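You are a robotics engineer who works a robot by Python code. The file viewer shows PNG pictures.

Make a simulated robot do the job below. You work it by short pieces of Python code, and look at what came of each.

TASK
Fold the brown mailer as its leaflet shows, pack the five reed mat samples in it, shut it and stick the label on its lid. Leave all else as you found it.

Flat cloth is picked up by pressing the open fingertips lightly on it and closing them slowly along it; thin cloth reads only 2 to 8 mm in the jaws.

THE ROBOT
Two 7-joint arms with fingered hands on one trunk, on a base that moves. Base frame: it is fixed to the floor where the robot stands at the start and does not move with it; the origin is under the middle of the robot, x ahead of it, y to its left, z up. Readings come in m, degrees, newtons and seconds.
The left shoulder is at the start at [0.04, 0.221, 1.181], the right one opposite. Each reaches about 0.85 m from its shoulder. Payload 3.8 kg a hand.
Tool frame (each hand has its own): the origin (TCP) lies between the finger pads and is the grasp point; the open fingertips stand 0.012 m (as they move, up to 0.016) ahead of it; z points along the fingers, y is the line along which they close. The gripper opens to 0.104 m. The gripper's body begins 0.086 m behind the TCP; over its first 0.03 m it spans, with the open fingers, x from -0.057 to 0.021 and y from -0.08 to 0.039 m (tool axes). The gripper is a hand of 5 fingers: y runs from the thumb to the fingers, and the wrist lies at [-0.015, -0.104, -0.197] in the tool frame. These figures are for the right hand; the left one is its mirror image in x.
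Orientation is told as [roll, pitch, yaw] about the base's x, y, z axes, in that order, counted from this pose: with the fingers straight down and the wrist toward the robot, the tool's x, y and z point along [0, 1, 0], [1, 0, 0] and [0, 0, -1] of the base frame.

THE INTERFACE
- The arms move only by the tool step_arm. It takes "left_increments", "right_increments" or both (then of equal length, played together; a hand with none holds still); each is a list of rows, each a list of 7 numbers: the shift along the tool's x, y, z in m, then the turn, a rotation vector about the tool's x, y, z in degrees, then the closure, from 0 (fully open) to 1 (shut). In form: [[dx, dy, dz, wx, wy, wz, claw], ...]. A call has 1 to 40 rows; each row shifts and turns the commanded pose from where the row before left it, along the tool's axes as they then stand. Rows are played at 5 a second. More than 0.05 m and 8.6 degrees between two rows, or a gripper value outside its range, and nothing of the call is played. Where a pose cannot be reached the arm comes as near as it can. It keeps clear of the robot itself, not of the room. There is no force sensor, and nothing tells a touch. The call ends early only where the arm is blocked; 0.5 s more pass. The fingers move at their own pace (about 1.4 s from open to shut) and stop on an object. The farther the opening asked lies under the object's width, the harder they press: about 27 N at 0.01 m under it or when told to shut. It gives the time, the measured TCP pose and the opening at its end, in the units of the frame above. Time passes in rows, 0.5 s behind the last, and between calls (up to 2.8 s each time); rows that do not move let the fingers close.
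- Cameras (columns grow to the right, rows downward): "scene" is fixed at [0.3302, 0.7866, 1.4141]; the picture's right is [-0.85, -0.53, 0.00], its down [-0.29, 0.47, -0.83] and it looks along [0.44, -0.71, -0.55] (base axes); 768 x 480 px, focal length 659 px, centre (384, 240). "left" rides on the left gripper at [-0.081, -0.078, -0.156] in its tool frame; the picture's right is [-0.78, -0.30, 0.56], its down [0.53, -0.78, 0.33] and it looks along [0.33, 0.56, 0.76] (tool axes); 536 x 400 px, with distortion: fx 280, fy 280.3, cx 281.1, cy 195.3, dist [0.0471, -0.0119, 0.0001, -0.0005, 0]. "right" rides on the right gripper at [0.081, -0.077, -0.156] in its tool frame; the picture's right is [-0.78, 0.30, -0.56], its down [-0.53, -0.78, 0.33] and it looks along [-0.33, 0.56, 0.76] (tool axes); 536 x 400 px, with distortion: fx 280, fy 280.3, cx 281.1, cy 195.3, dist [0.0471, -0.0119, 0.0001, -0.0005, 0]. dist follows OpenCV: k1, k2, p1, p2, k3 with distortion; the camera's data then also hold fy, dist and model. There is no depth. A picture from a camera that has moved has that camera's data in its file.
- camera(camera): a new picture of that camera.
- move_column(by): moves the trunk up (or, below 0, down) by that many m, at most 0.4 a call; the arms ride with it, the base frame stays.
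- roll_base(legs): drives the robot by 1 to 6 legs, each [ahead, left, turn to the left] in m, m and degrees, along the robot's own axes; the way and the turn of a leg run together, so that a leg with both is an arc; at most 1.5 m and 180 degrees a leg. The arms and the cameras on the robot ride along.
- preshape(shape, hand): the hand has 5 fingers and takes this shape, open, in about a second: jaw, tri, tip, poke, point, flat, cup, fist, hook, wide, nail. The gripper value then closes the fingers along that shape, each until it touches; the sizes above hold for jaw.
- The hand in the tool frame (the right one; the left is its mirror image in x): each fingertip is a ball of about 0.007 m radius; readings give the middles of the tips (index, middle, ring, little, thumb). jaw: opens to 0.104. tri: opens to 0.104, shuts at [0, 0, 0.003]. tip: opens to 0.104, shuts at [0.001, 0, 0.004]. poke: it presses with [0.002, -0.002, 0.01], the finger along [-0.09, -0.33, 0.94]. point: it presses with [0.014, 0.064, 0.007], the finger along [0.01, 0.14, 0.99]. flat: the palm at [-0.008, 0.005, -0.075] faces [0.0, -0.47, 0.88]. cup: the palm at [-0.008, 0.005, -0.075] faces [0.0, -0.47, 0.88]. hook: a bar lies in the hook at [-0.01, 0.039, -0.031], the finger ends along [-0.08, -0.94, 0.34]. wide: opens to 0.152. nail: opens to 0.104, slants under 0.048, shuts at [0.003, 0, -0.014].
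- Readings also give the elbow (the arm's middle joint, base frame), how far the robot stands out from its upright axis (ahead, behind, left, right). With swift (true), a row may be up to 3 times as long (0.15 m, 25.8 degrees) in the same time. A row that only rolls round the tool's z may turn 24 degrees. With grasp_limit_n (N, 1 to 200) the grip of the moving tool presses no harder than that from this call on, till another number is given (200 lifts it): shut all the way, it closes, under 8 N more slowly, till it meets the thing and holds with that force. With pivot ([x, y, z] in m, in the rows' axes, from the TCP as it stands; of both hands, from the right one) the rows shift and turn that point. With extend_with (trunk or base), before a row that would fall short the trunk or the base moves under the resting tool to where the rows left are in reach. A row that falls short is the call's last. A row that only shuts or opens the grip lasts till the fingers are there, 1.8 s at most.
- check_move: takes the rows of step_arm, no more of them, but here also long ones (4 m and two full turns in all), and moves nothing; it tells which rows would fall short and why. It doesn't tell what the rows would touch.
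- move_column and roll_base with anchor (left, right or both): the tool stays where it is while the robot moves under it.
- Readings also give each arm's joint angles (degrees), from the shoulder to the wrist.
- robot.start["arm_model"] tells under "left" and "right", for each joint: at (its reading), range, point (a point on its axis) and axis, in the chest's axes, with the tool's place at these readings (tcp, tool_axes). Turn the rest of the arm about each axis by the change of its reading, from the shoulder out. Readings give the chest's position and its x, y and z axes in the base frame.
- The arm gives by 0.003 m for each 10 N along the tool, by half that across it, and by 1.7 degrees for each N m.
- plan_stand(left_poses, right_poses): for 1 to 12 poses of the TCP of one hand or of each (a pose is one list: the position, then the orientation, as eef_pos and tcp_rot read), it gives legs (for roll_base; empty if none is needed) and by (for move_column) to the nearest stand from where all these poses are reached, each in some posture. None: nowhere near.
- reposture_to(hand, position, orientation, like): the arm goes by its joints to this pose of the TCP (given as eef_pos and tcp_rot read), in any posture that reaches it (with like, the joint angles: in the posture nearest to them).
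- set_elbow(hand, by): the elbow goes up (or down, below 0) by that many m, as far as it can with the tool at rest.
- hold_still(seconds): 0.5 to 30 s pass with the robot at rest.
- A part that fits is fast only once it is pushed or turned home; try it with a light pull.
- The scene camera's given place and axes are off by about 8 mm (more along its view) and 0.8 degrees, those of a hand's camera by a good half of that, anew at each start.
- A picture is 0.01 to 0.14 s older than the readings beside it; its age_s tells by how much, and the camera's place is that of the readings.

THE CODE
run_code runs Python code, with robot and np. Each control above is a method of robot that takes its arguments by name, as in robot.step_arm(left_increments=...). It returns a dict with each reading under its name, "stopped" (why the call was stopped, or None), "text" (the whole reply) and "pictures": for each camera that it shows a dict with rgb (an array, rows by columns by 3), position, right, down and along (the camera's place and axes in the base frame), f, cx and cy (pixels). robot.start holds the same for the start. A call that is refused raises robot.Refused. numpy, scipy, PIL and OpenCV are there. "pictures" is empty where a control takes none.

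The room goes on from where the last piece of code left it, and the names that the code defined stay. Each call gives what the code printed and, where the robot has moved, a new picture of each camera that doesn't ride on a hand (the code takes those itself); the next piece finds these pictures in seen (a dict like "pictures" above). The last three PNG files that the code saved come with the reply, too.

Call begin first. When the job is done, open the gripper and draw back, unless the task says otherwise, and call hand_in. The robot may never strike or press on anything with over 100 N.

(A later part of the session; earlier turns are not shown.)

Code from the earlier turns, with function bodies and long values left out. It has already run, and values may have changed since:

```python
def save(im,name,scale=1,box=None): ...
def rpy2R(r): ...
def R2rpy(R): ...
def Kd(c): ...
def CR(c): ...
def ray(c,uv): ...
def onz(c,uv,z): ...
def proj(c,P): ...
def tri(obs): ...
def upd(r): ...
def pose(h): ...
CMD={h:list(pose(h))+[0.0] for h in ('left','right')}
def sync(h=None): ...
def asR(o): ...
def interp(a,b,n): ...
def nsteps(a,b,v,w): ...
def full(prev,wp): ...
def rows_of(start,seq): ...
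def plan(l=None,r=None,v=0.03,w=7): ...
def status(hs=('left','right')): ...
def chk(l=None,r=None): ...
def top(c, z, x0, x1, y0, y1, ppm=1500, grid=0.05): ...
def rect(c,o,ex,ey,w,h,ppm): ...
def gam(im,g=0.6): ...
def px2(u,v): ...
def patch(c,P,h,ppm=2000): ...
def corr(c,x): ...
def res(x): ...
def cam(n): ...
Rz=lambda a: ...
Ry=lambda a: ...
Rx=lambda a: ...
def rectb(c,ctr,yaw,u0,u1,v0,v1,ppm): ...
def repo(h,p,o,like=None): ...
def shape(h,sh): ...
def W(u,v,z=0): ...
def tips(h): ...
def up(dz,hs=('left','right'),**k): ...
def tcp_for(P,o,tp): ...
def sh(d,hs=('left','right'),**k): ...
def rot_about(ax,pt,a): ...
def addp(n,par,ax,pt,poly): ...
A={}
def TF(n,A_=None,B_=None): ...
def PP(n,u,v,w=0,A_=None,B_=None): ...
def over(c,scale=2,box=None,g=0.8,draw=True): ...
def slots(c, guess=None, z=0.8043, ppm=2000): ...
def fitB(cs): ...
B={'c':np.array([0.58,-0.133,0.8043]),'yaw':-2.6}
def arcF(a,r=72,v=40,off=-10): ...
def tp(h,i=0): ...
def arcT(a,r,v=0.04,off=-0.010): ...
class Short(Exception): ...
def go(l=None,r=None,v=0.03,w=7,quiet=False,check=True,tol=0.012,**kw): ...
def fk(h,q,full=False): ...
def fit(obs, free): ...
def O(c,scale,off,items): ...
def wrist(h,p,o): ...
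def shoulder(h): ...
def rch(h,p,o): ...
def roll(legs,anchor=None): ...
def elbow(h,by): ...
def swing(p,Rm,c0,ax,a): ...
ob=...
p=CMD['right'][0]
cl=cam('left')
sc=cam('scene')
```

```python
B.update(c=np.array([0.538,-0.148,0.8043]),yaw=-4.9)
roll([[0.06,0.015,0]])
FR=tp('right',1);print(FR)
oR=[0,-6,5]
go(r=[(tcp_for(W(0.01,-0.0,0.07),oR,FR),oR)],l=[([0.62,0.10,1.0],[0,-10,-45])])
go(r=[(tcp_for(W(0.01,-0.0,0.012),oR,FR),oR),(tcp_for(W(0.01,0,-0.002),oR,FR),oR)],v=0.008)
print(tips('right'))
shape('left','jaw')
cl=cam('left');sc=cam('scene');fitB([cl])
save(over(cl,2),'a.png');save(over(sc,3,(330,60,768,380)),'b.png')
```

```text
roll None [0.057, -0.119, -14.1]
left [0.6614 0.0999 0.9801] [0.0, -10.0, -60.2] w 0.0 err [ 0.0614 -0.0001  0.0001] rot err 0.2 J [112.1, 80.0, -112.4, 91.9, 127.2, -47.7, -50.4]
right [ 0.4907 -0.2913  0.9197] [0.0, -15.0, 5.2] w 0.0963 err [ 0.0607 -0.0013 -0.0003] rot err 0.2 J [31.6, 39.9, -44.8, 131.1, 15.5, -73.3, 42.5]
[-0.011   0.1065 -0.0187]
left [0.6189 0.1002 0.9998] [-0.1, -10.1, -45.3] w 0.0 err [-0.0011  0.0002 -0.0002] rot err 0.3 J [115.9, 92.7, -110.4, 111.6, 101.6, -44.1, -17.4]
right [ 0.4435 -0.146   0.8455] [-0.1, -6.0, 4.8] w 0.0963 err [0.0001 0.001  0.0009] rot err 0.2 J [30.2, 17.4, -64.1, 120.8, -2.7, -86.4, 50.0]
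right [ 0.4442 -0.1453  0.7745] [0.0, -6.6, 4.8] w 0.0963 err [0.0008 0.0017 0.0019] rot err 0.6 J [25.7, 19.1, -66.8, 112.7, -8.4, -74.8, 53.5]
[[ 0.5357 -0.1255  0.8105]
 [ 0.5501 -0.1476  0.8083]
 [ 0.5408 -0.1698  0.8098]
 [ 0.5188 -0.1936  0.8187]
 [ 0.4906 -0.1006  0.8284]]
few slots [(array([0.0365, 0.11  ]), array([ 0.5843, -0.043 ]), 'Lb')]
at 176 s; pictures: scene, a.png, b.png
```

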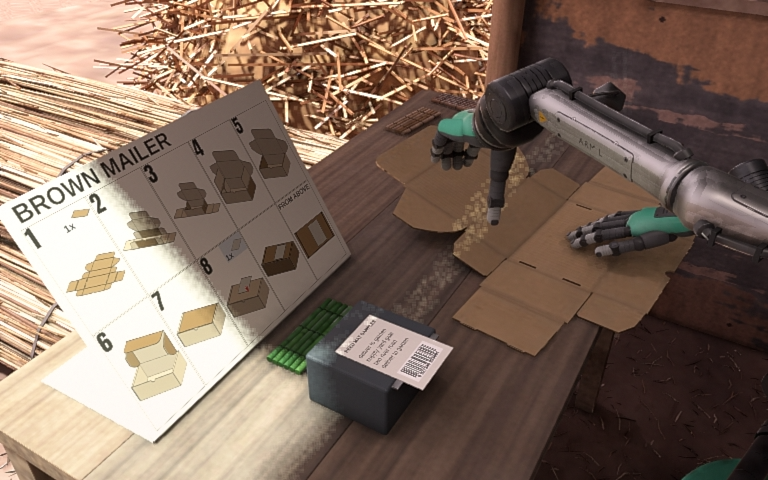

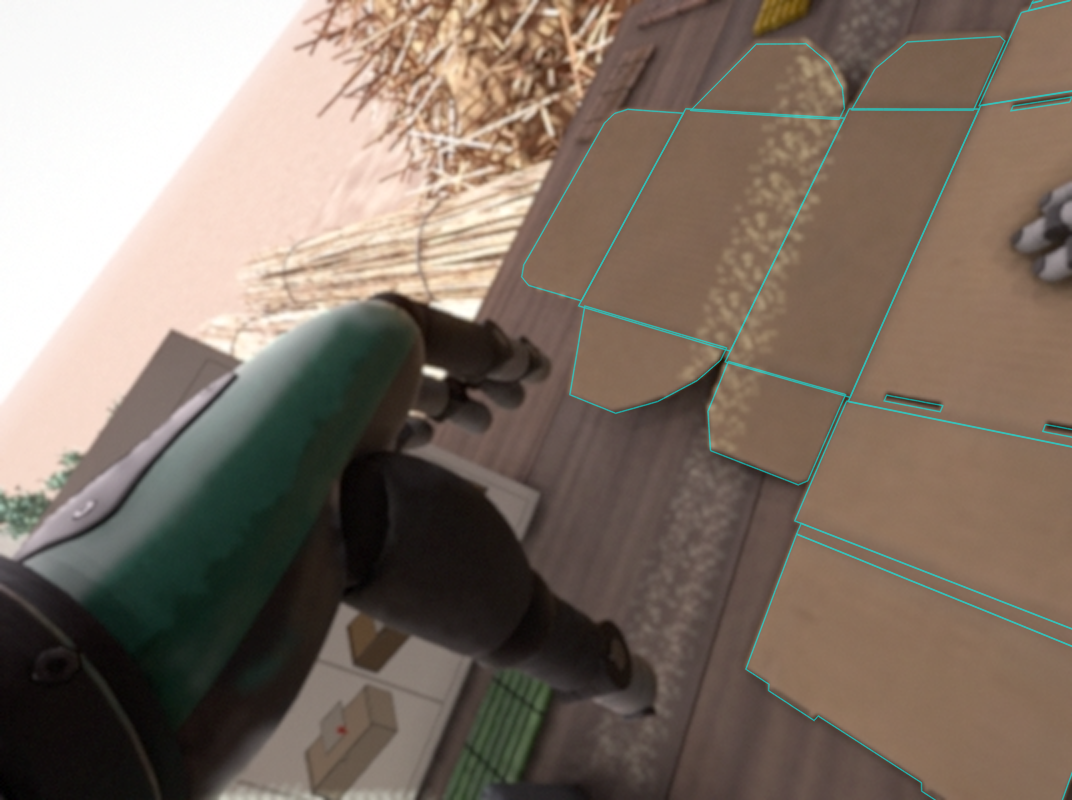

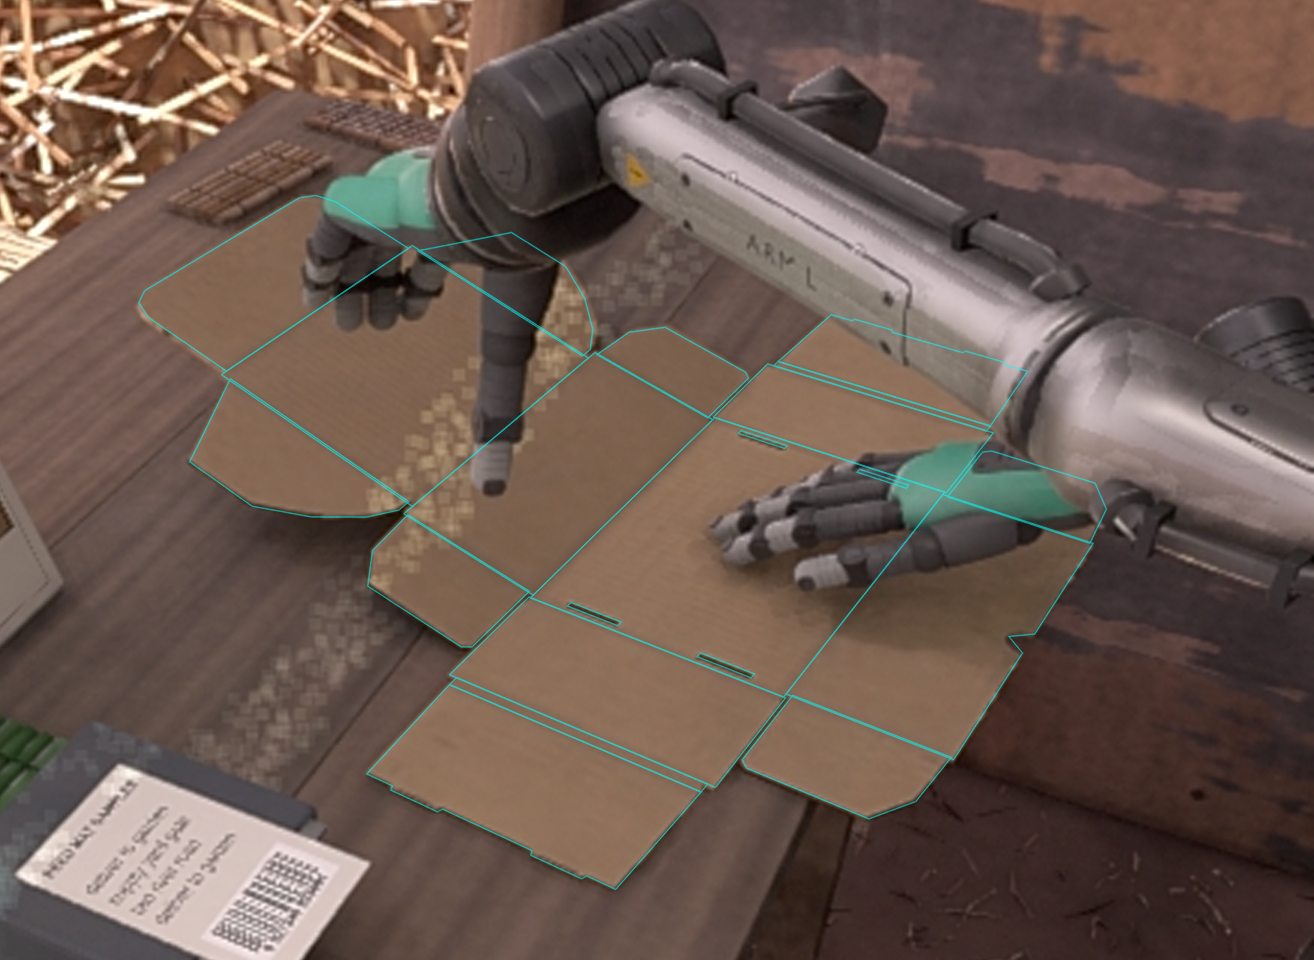

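```python
keep=[a.copy() if hasattr(a,'copy') else a for a in CMD['right']]
roll([[0.055,0.014,0]],'right')
shape('left','nail');go(l=[(None,None,0.5)],quiet=True);NL=tp('left');print(NL)
oL=[0,8,-28]
P1=PP('lid',306,124,-14);print(P1,rch('left',tcp_for(P1,oL,NL),oL))
go(l=[(tcp_for(P1+[0,0,0.08],oL,NL),oL)],v=0.03)
go(l=[(tcp_for(P1,oL,NL),oL)],v=0.015)
print(tips('left'));status(['right'])
cl=cam('left');sc=cam('scene')
save(over(cl,2),'a.png');save(over(sc,3,(330,60,768,380)),'b.png')
```

```text
roll None [0.1206, -0.1193, -14.1]
left [0.6761 0.1018 0.999 ] [0.0, -10.1, -45.3] w 0.0977 err [ 0.0561  0.0018 -0.001 ] rot err 0.3 J [115.9, 92.7, -110.3, 111.6, 101.6, -44.1, -17.4]
right [ 0.4463 -0.1458  0.7757] [-0.2, -7.0, 4.9] w 0.0963 err [0.0029 0.0012 0.0031] rot err 1.0 J [20.5, 23.9, -70.8, 121.5, -14.8, -77.9, 57.0]
[-0.0002  0.0313 -0.0119]
[ 0.8487 -0.0502  0.8547] 0.568
left [ 0.8203 -0.0342  0.9282] [-0.1, 8.1, -27.8] w 0.0527 err [0.0004 0.0005 0.0009] rot err 0.3 J [104.4, 39.5, -112.1, 65.2, 97.3, -49.1, 12.0]
left [ 0.8207 -0.0356  0.8496] [-0.1, 8.1, -27.8] w 0.0527 err [ 0.0008 -0.0009  0.0023] rot err 0.3 J [95.5, 36.6, -112.7, 60.0, 96.1, -41.4, 10.8]
[[ 0.8509 -0.0516  0.8555]
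 [ 0.8276 -0.0291  0.8966]
 [ 0.8335 -0.0137  0.9058]
 [ 0.8384 -0.0042  0.9118]
 [ 0.792  -0.0202  0.8667]]
right [ 0.446  -0.1454  0.775 ] [-0.2, -7.1, 4.9] w 0.0963 err [-0.0003  0.0004 -0.0007] rot err 0.1 J [20.5, 24.0, -70.8, 121.9, -14.9, -78.1, 56.9]
at 187 s; pictures: scene, a.png, b.png
```

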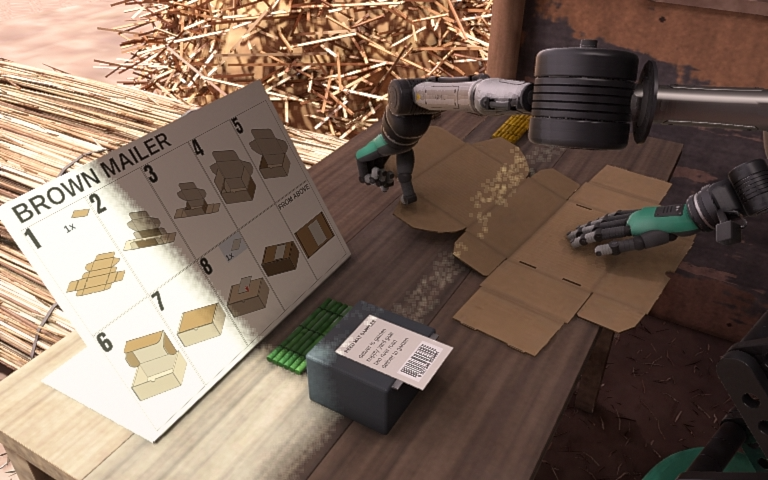

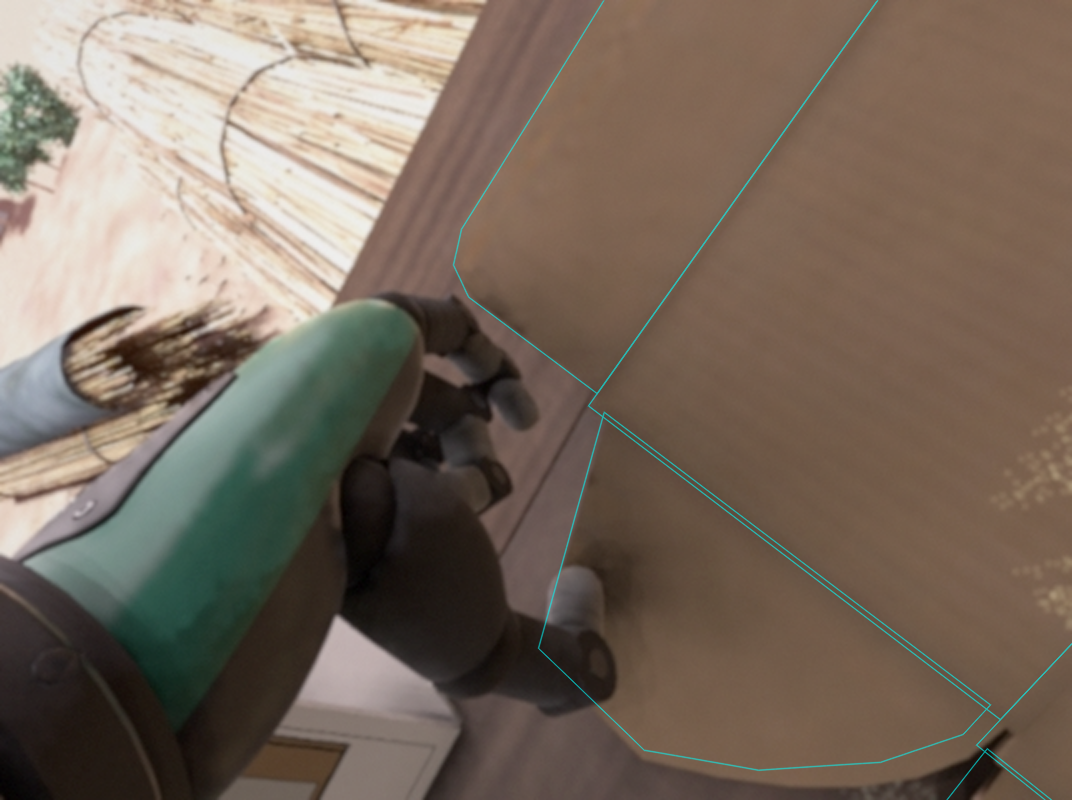

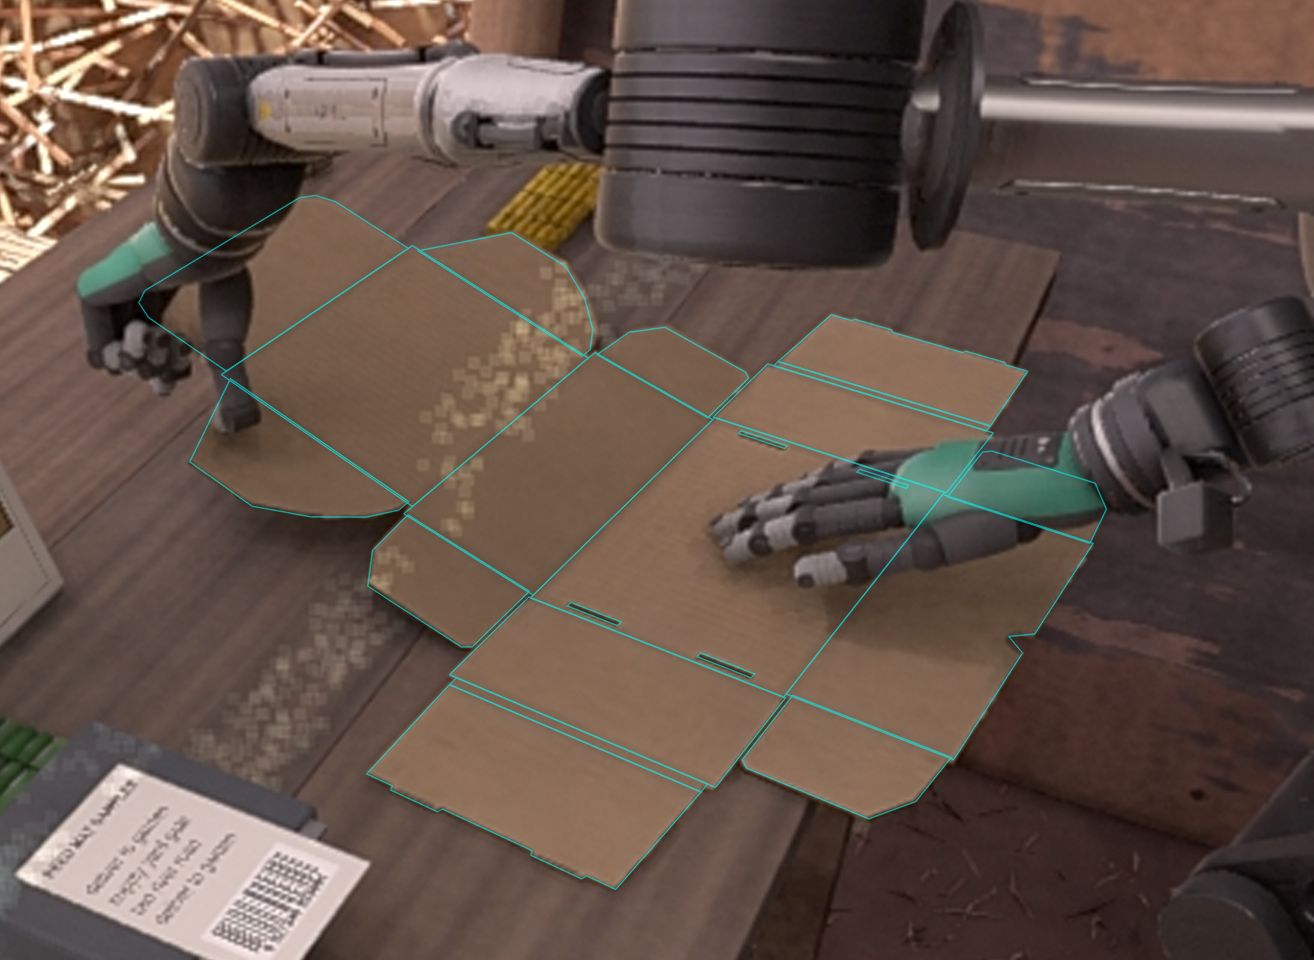

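```python
CMD['right']=keep
def hk(a,u=268,w=-10,v=121,o=None): return (tcp_for(PP('lid',u,v,w,{'K':a,'lid':2}),o,NL),o)
go(l=[hk(13,268,-15,o=oL)],v=0.008)
go(l=[hk(a,268-(a-15)*0.12,-10,o=[0,8,-28-(a-15)*0.1]) for a in range(16,61,4)],v=0.012)
A['K']=60;A['lid']=2
cl=cam('left');sc=cam('scene')
save(over(cl,2),'a.png');save(over(sc,3,(330,60,768,380)),'b.png')
```

```text
left [ 0.785  -0.0345  0.8333] [-0.1, 8.0, -27.8] w 0.0527 err [0.0005 0.0001 0.0025] rot err 0.2 J [98.0, 41.3, -117.9, 72.0, 89.0, -37.5, 21.7]
left [ 0.6924 -0.0247  0.9614] [0.1, 7.5, -32.2] w 0.0523 err [ 0.0003 -0.0003  0.0006] rot err 0.6 J [116.4, 59.8, -117.0, 104.0, 83.7, -52.3, 28.9]
at 193 s; pictures: scene, a.png, b.png
```

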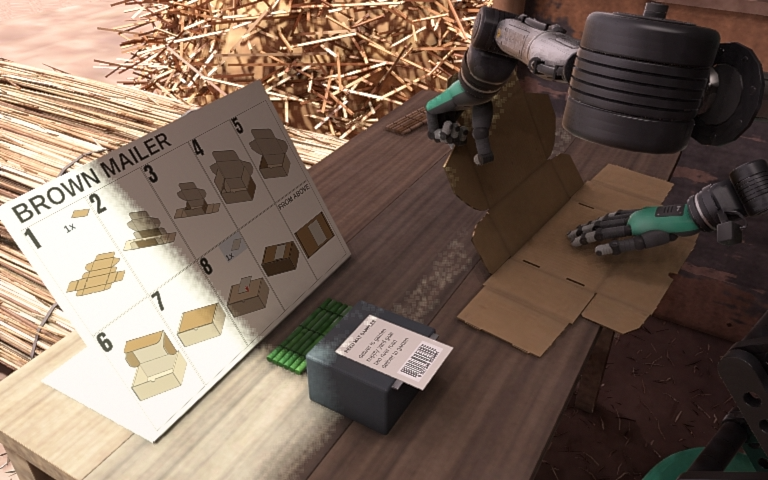

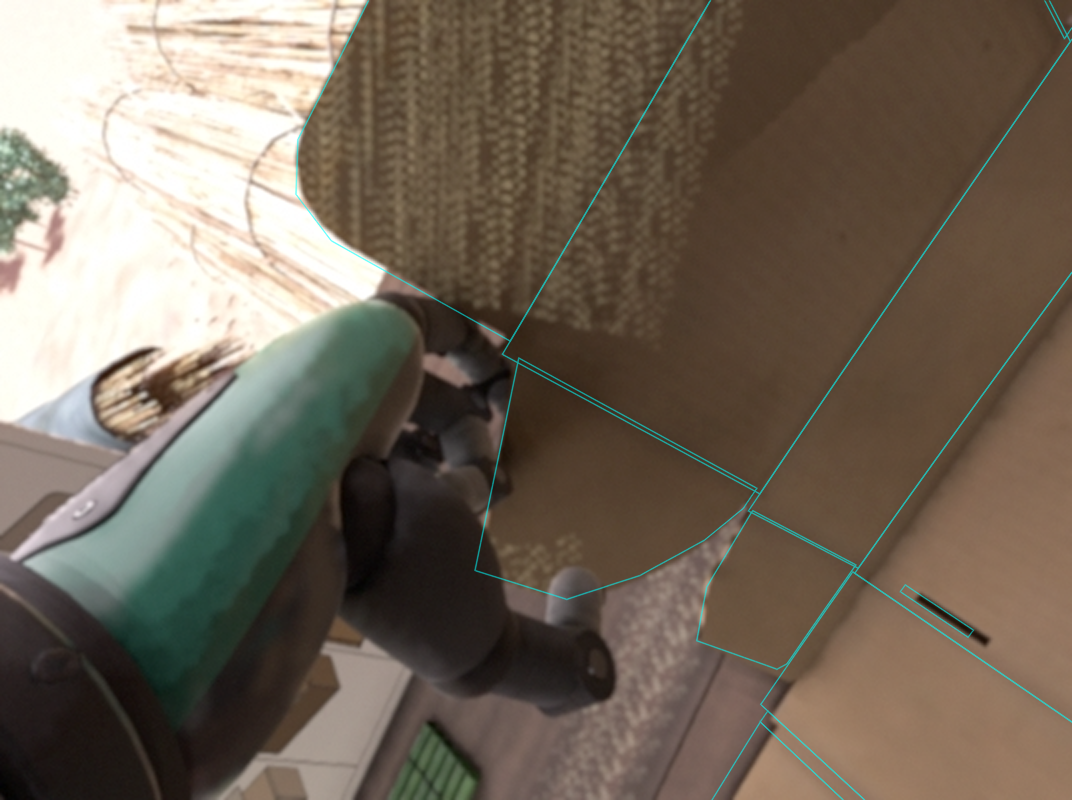

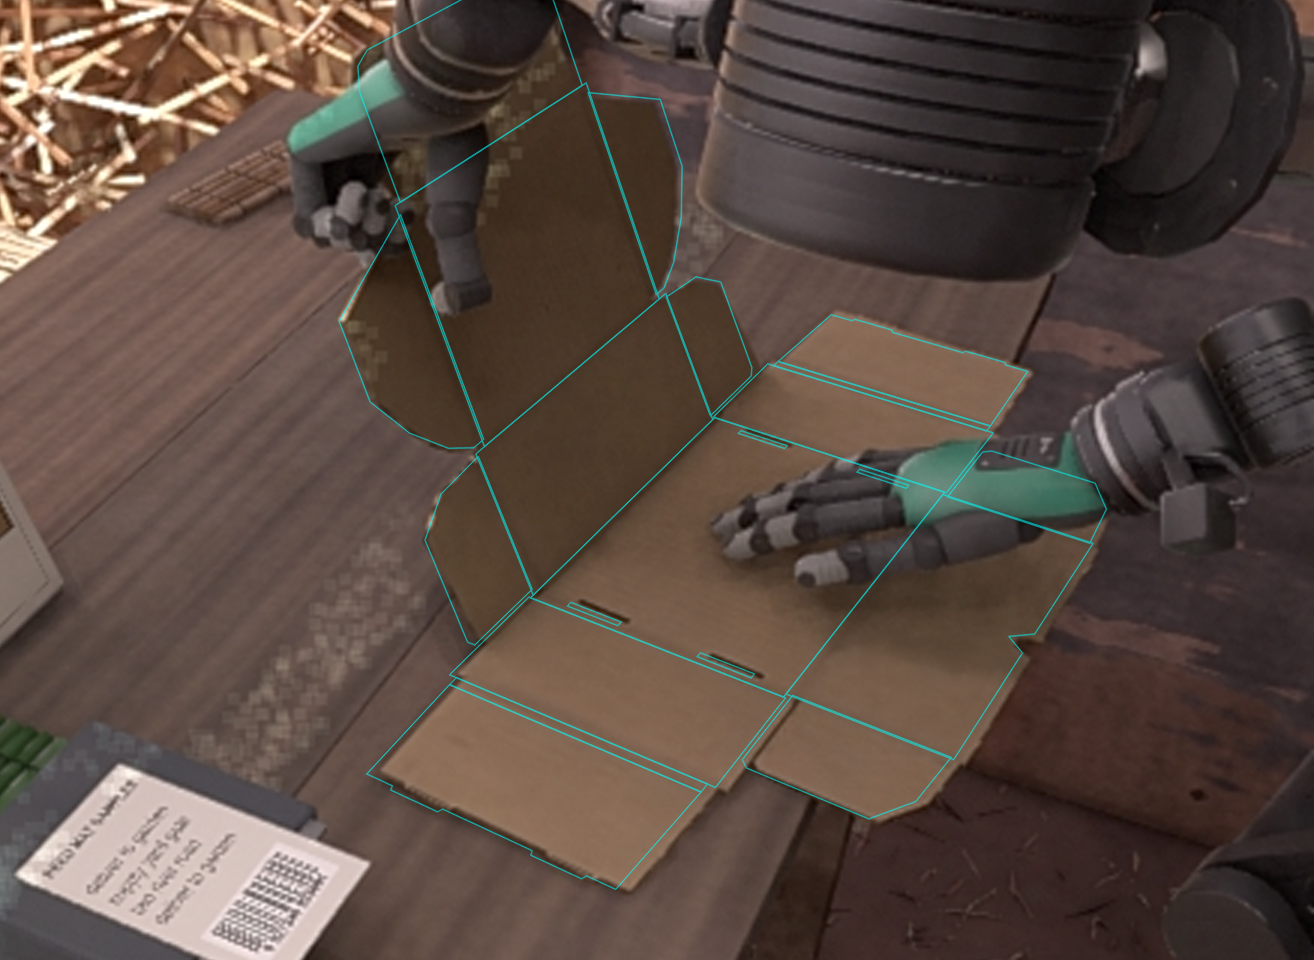

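```python
B['c'][0]=0.534;B['c'][1]=-0.149;B['yaw']=-4.3
def hka(a): return hk(a,262,-10,122,o=[0,8-(a-60)*0.05,-32.5-(a-60)*0.45])
print([(a,rch('left',*hka(a))) for a in range(60,140,10)])
go(l=[hka(a) for a in range(64,101,4)],v=0.012)
A['K']=100
cl=cam('left');sc=cam('scene')
save(over(cl,2),'a.png');save(over(sc,3,(330,60,768,380)),'b.png')
```

```text
[(60, 0.425), (70, 0.399), (80, 0.371), (90, 0.343), (100, 0.315), (110, 0.289), (120, 0.266), (130, 0.248)]
left [ 0.5655 -0.0059  0.988 ] [-0.1, 5.9, -50.5] w 0.0523 err [ 0.0002 -0.0005  0.0018] rot err 0.1 J [119.6, 81.7, -112.6, 130.6, 85.9, -58.2, 14.0]
at 198 s; pictures: scene, a.png, b.png
```

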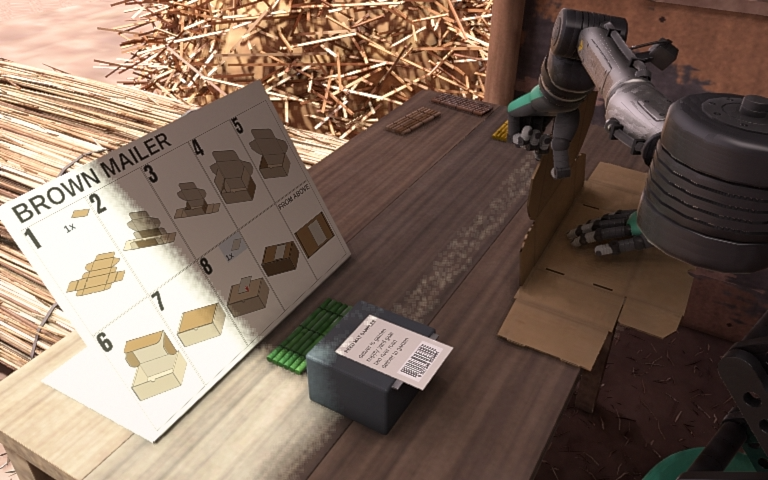

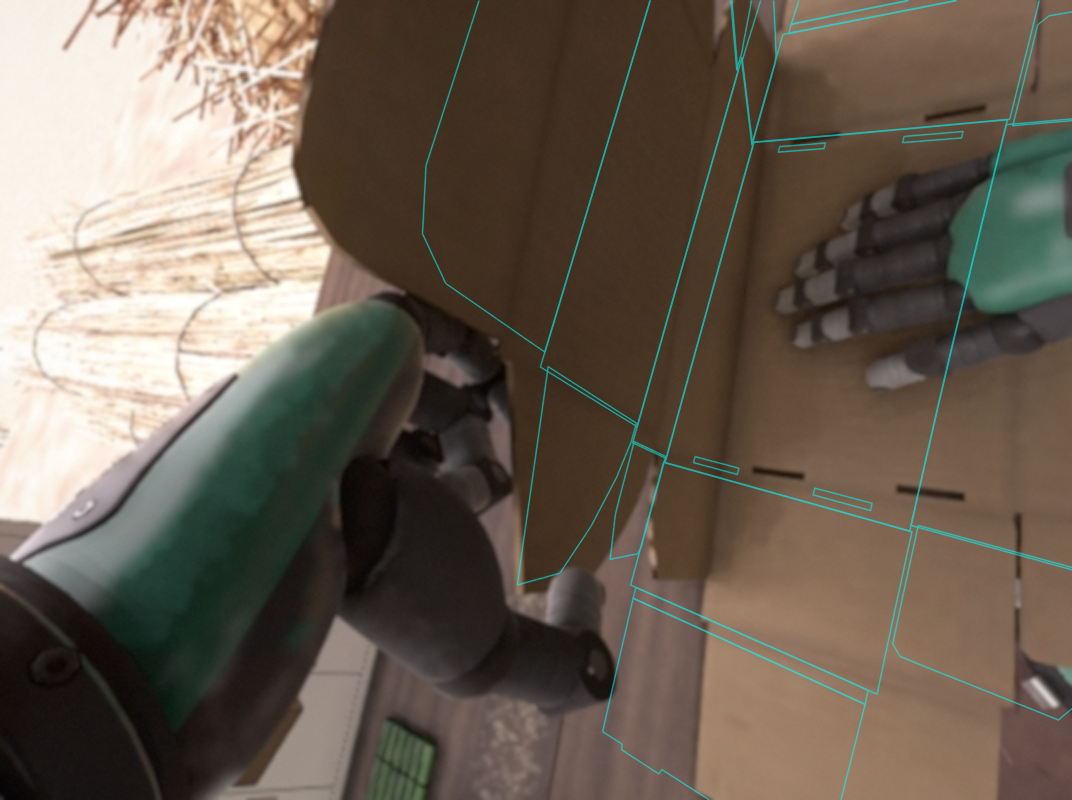

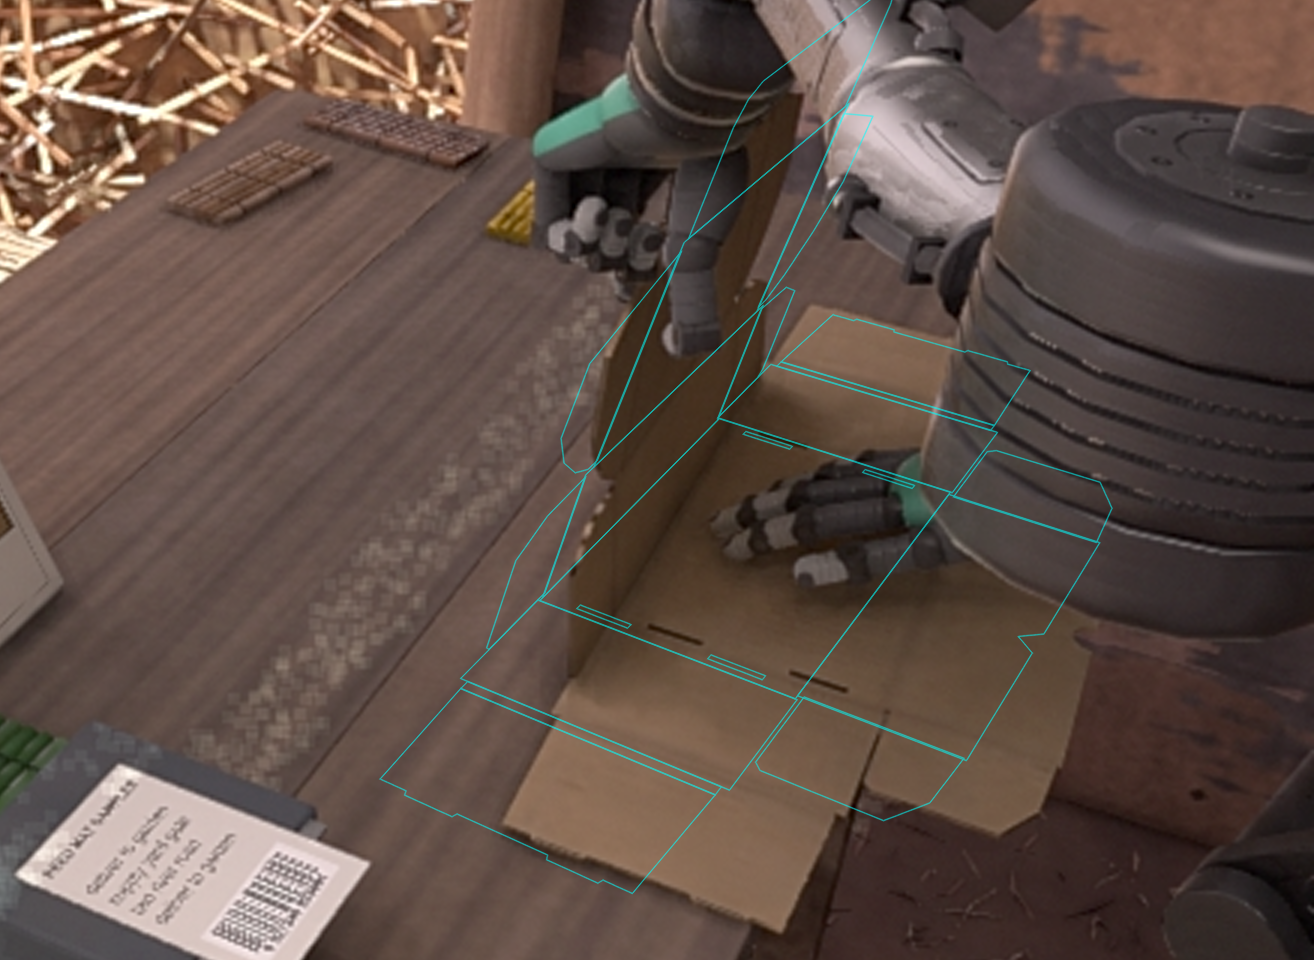

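```python
ob=O(cl,2,(0,0),[('base',-36.5,110,931,492),('base',36.5,110,778,473),('base',-36.5,-110,955,112),('base',36.5,-110,815,138),('base',-71.5,114,1018,515),('eKL',135.5,178.5,655,578),('DL',255,179,521,590),('lid',288.5,105,503,348)])
ob+=O(sc,3,(330,60),[('base',-36.5,110,818,682),('base',36.5,110,675,634),('eFL',-136,178.5,997,835),('IL',-64,289,783,931),('IL',64,289,503,825),('IR',64,-289,811,305),('eKL',77,178.5,568,678)])
fit(ob,['x','y','yaw','K','lid','DL'])
print(np.linalg.inv(TF('lid'))@np.r_[tips('left')[0],1])
K0=A['K']
go(l=[hk(a,260,-12,124,o=[0,6,-48]) for a in np.arange(K0-4,44,-4)],v=0.012)
cl=cam('left');sc=cam('scene')
A['K']=60
save(over(cl,2),'a.png');save(over(sc,3,(330,60,768,380)),'b.png')
```

```text
{'x': 50.97, 'y': -15.63, 'yaw': 3.19, 'K': 83.12, 'lid': 7.59, 'DL': 0.71} res [1.5 0.6 1.3 2.1 1.7 0.5 1.1 5.  1.  1.1 3.7 1.7 1.3 1.6 0.5]
[ 0.2615  0.1197 -0.0054  1.    ]
left [0.6883 0.0028 0.9306] [0.2, 5.9, -47.9] w 0.0526 err [ 0.0017 -0.0003  0.001 ] rot err 0.2 J [111.5, 65.5, -116.5, 102.5, 92.7, -45.8, 1.6]
at 202 s; pictures: scene, a.png, b.png
```

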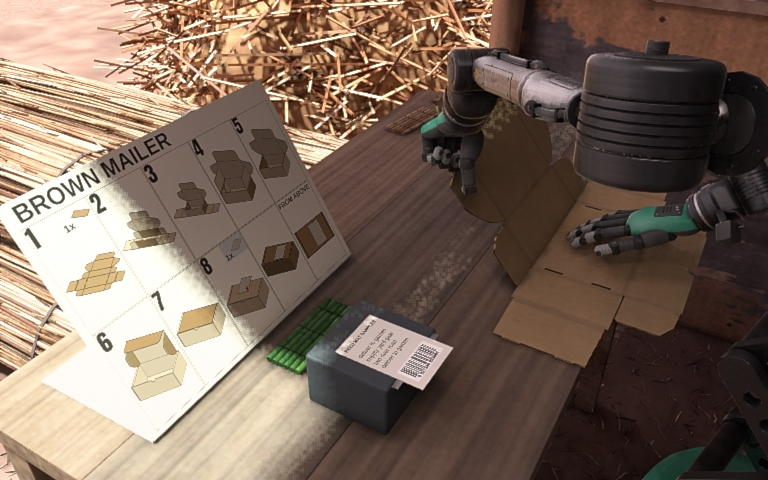

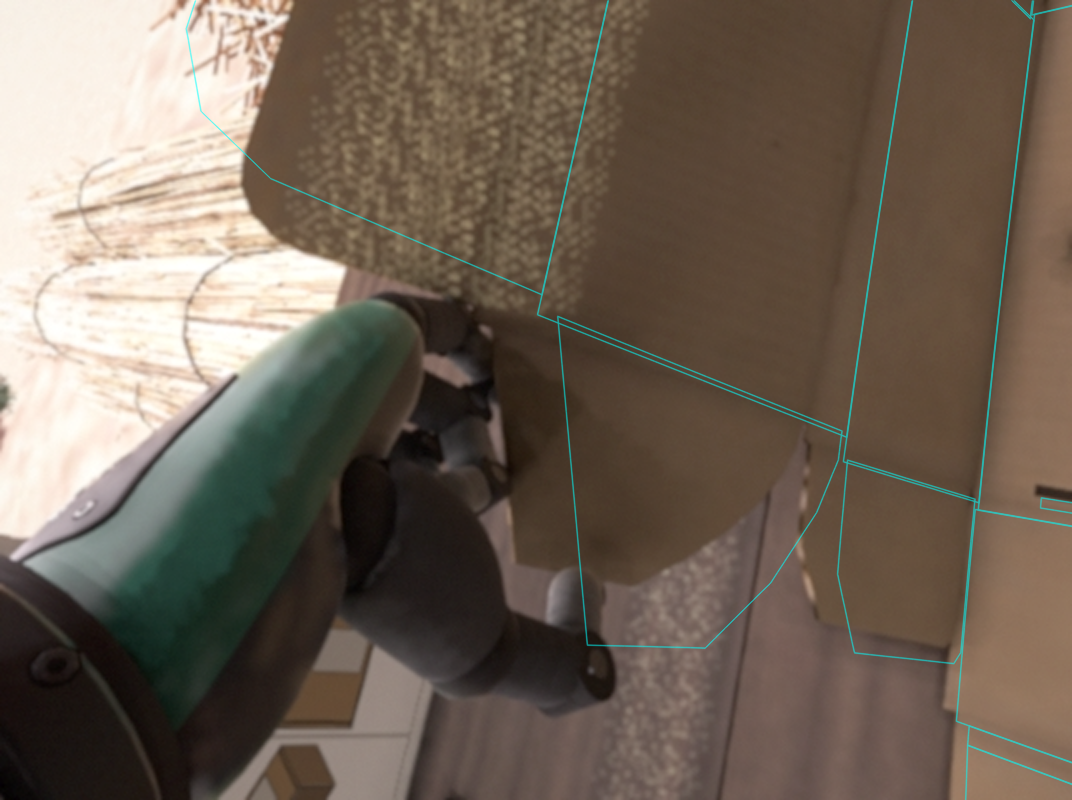

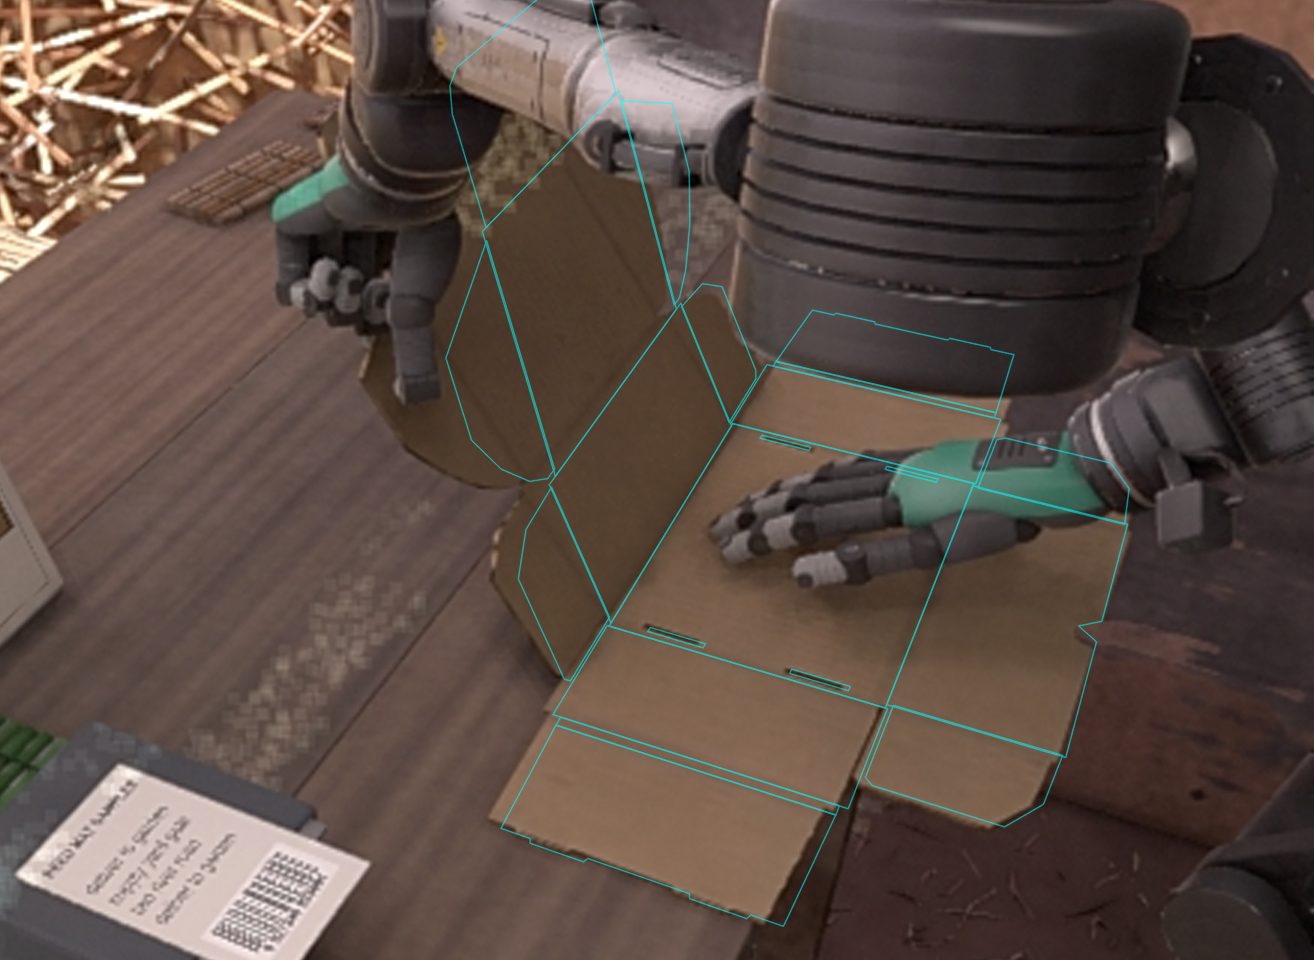

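```python
go(l=[hk(a,264,-12,124,o=[0,8,-40]) for a in np.arange(40,24,-4)],v=0.012)
cl=cam('left');sc=cam('scene')
A['K']=40;A['lid']=3
save(over(cl,2),'a.png');save(over(sc,3,(330,60,768,380)),'b.png')
```

```text
left [0.7241 0.0023 0.8837] [0.0, 8.1, -40.2] w 0.0514 err [0.0011 0.     0.0028] rot err 0.2 J [106.4, 56.9, -119.1, 91.4, 91.1, -41.2, 8.8]
at 204 s; pictures: scene, a.png, b.png
```

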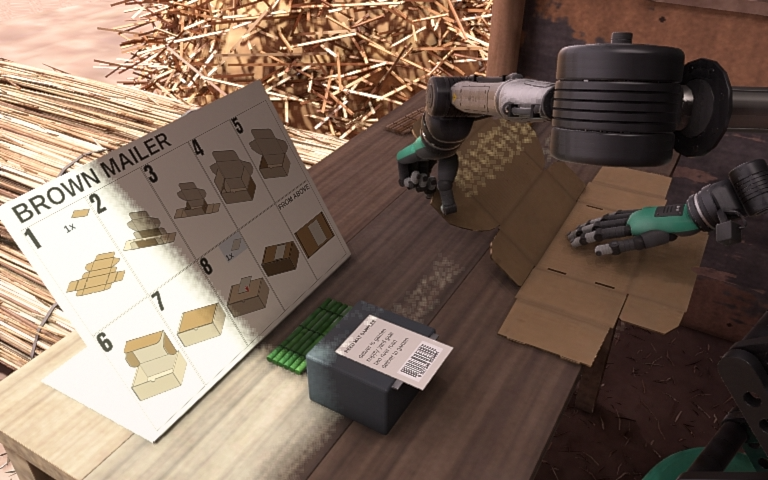

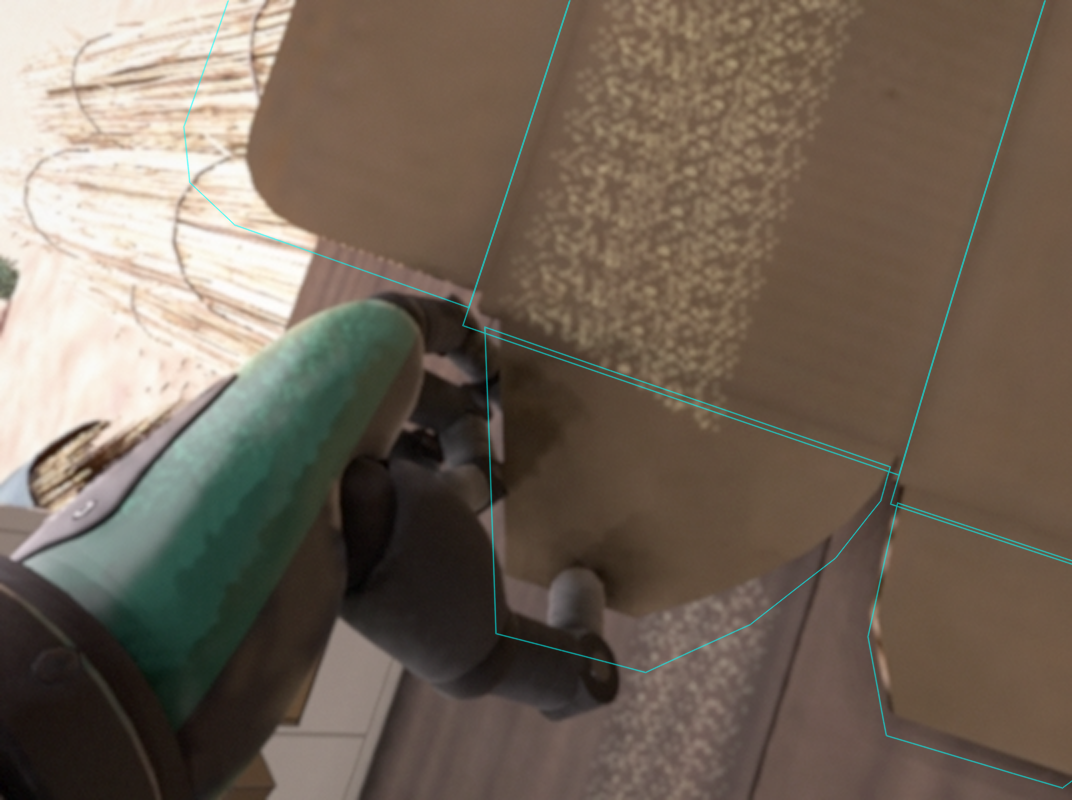

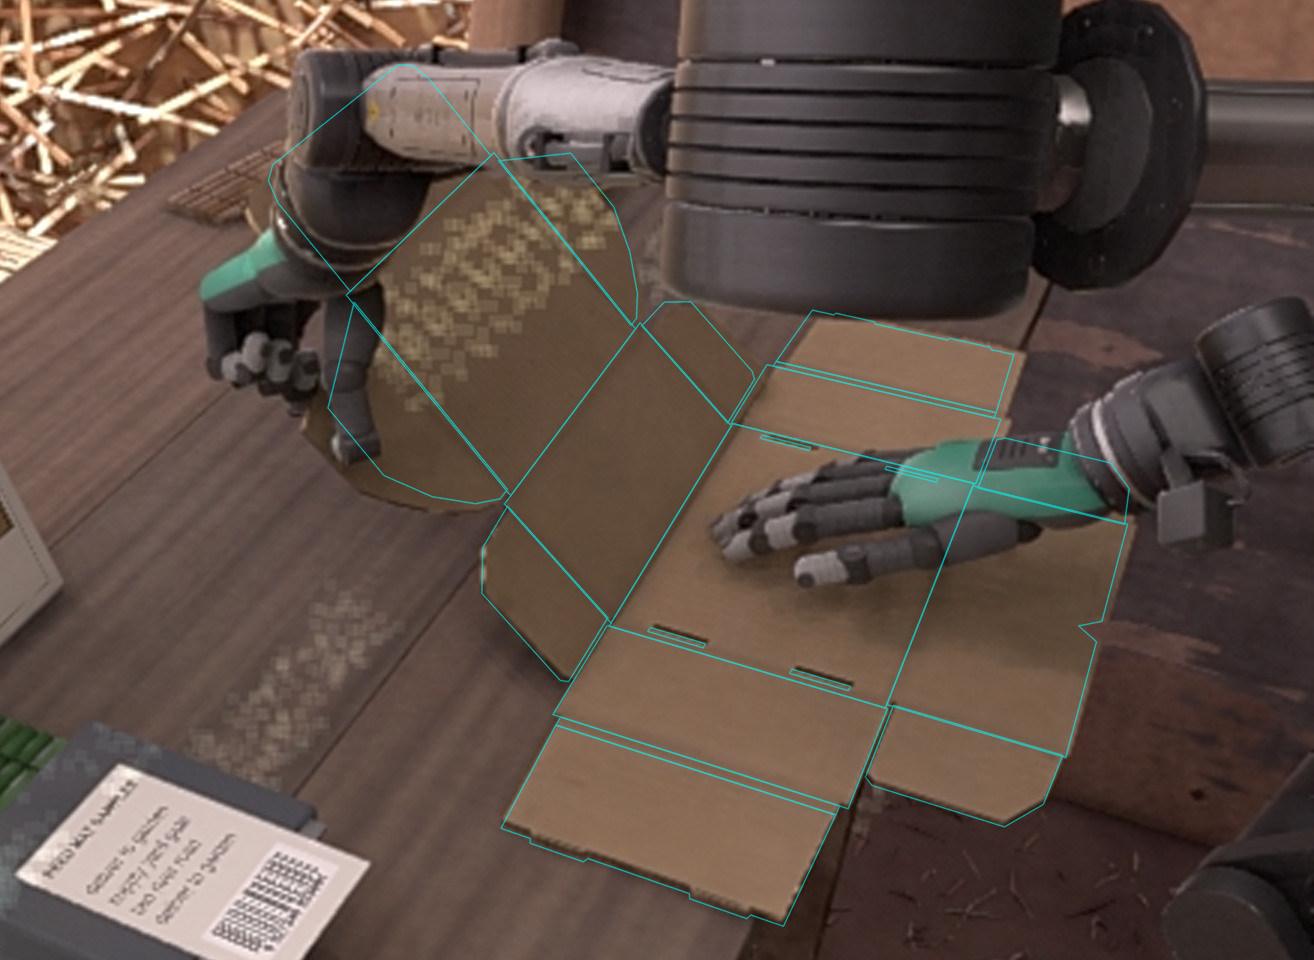

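```python
go(l=[hk(37,262,-12,124,o=[0,8,-36])],v=0.01,quiet=True)
go(l=[(CMD['left'][0]+[0.05,0.0,0],)],r=[(CMD['right'][0]+[0.062,0.004,0.001],)],v=0.008)
cl=cam('left');sc=cam('scene')
B['c'][0]+=0.045
save(over(cl,2),'a.png');save(over(sc,3,(330,60,768,380)),'b.png')
```

```text
left [ 0.7558 -0.0004  0.9078] [0.2, 8.0, -36.1] w 0.0524 err [0.001  0.0001 0.0017] rot err 0.2 J [109.5, 53.2, -119.0, 85.7, 94.7, -44.1, 9.6]
right [ 0.5083 -0.1404  0.7786] [-0.2, -7.3, 4.8] w 0.0963 err [0.0029 0.0026 0.005 ] rot err 1.3 J [26.3, 18.0, -66.6, 112.4, -8.9, -75.2, 53.1]
at 209 s; pictures: scene, a.png, b.png
```

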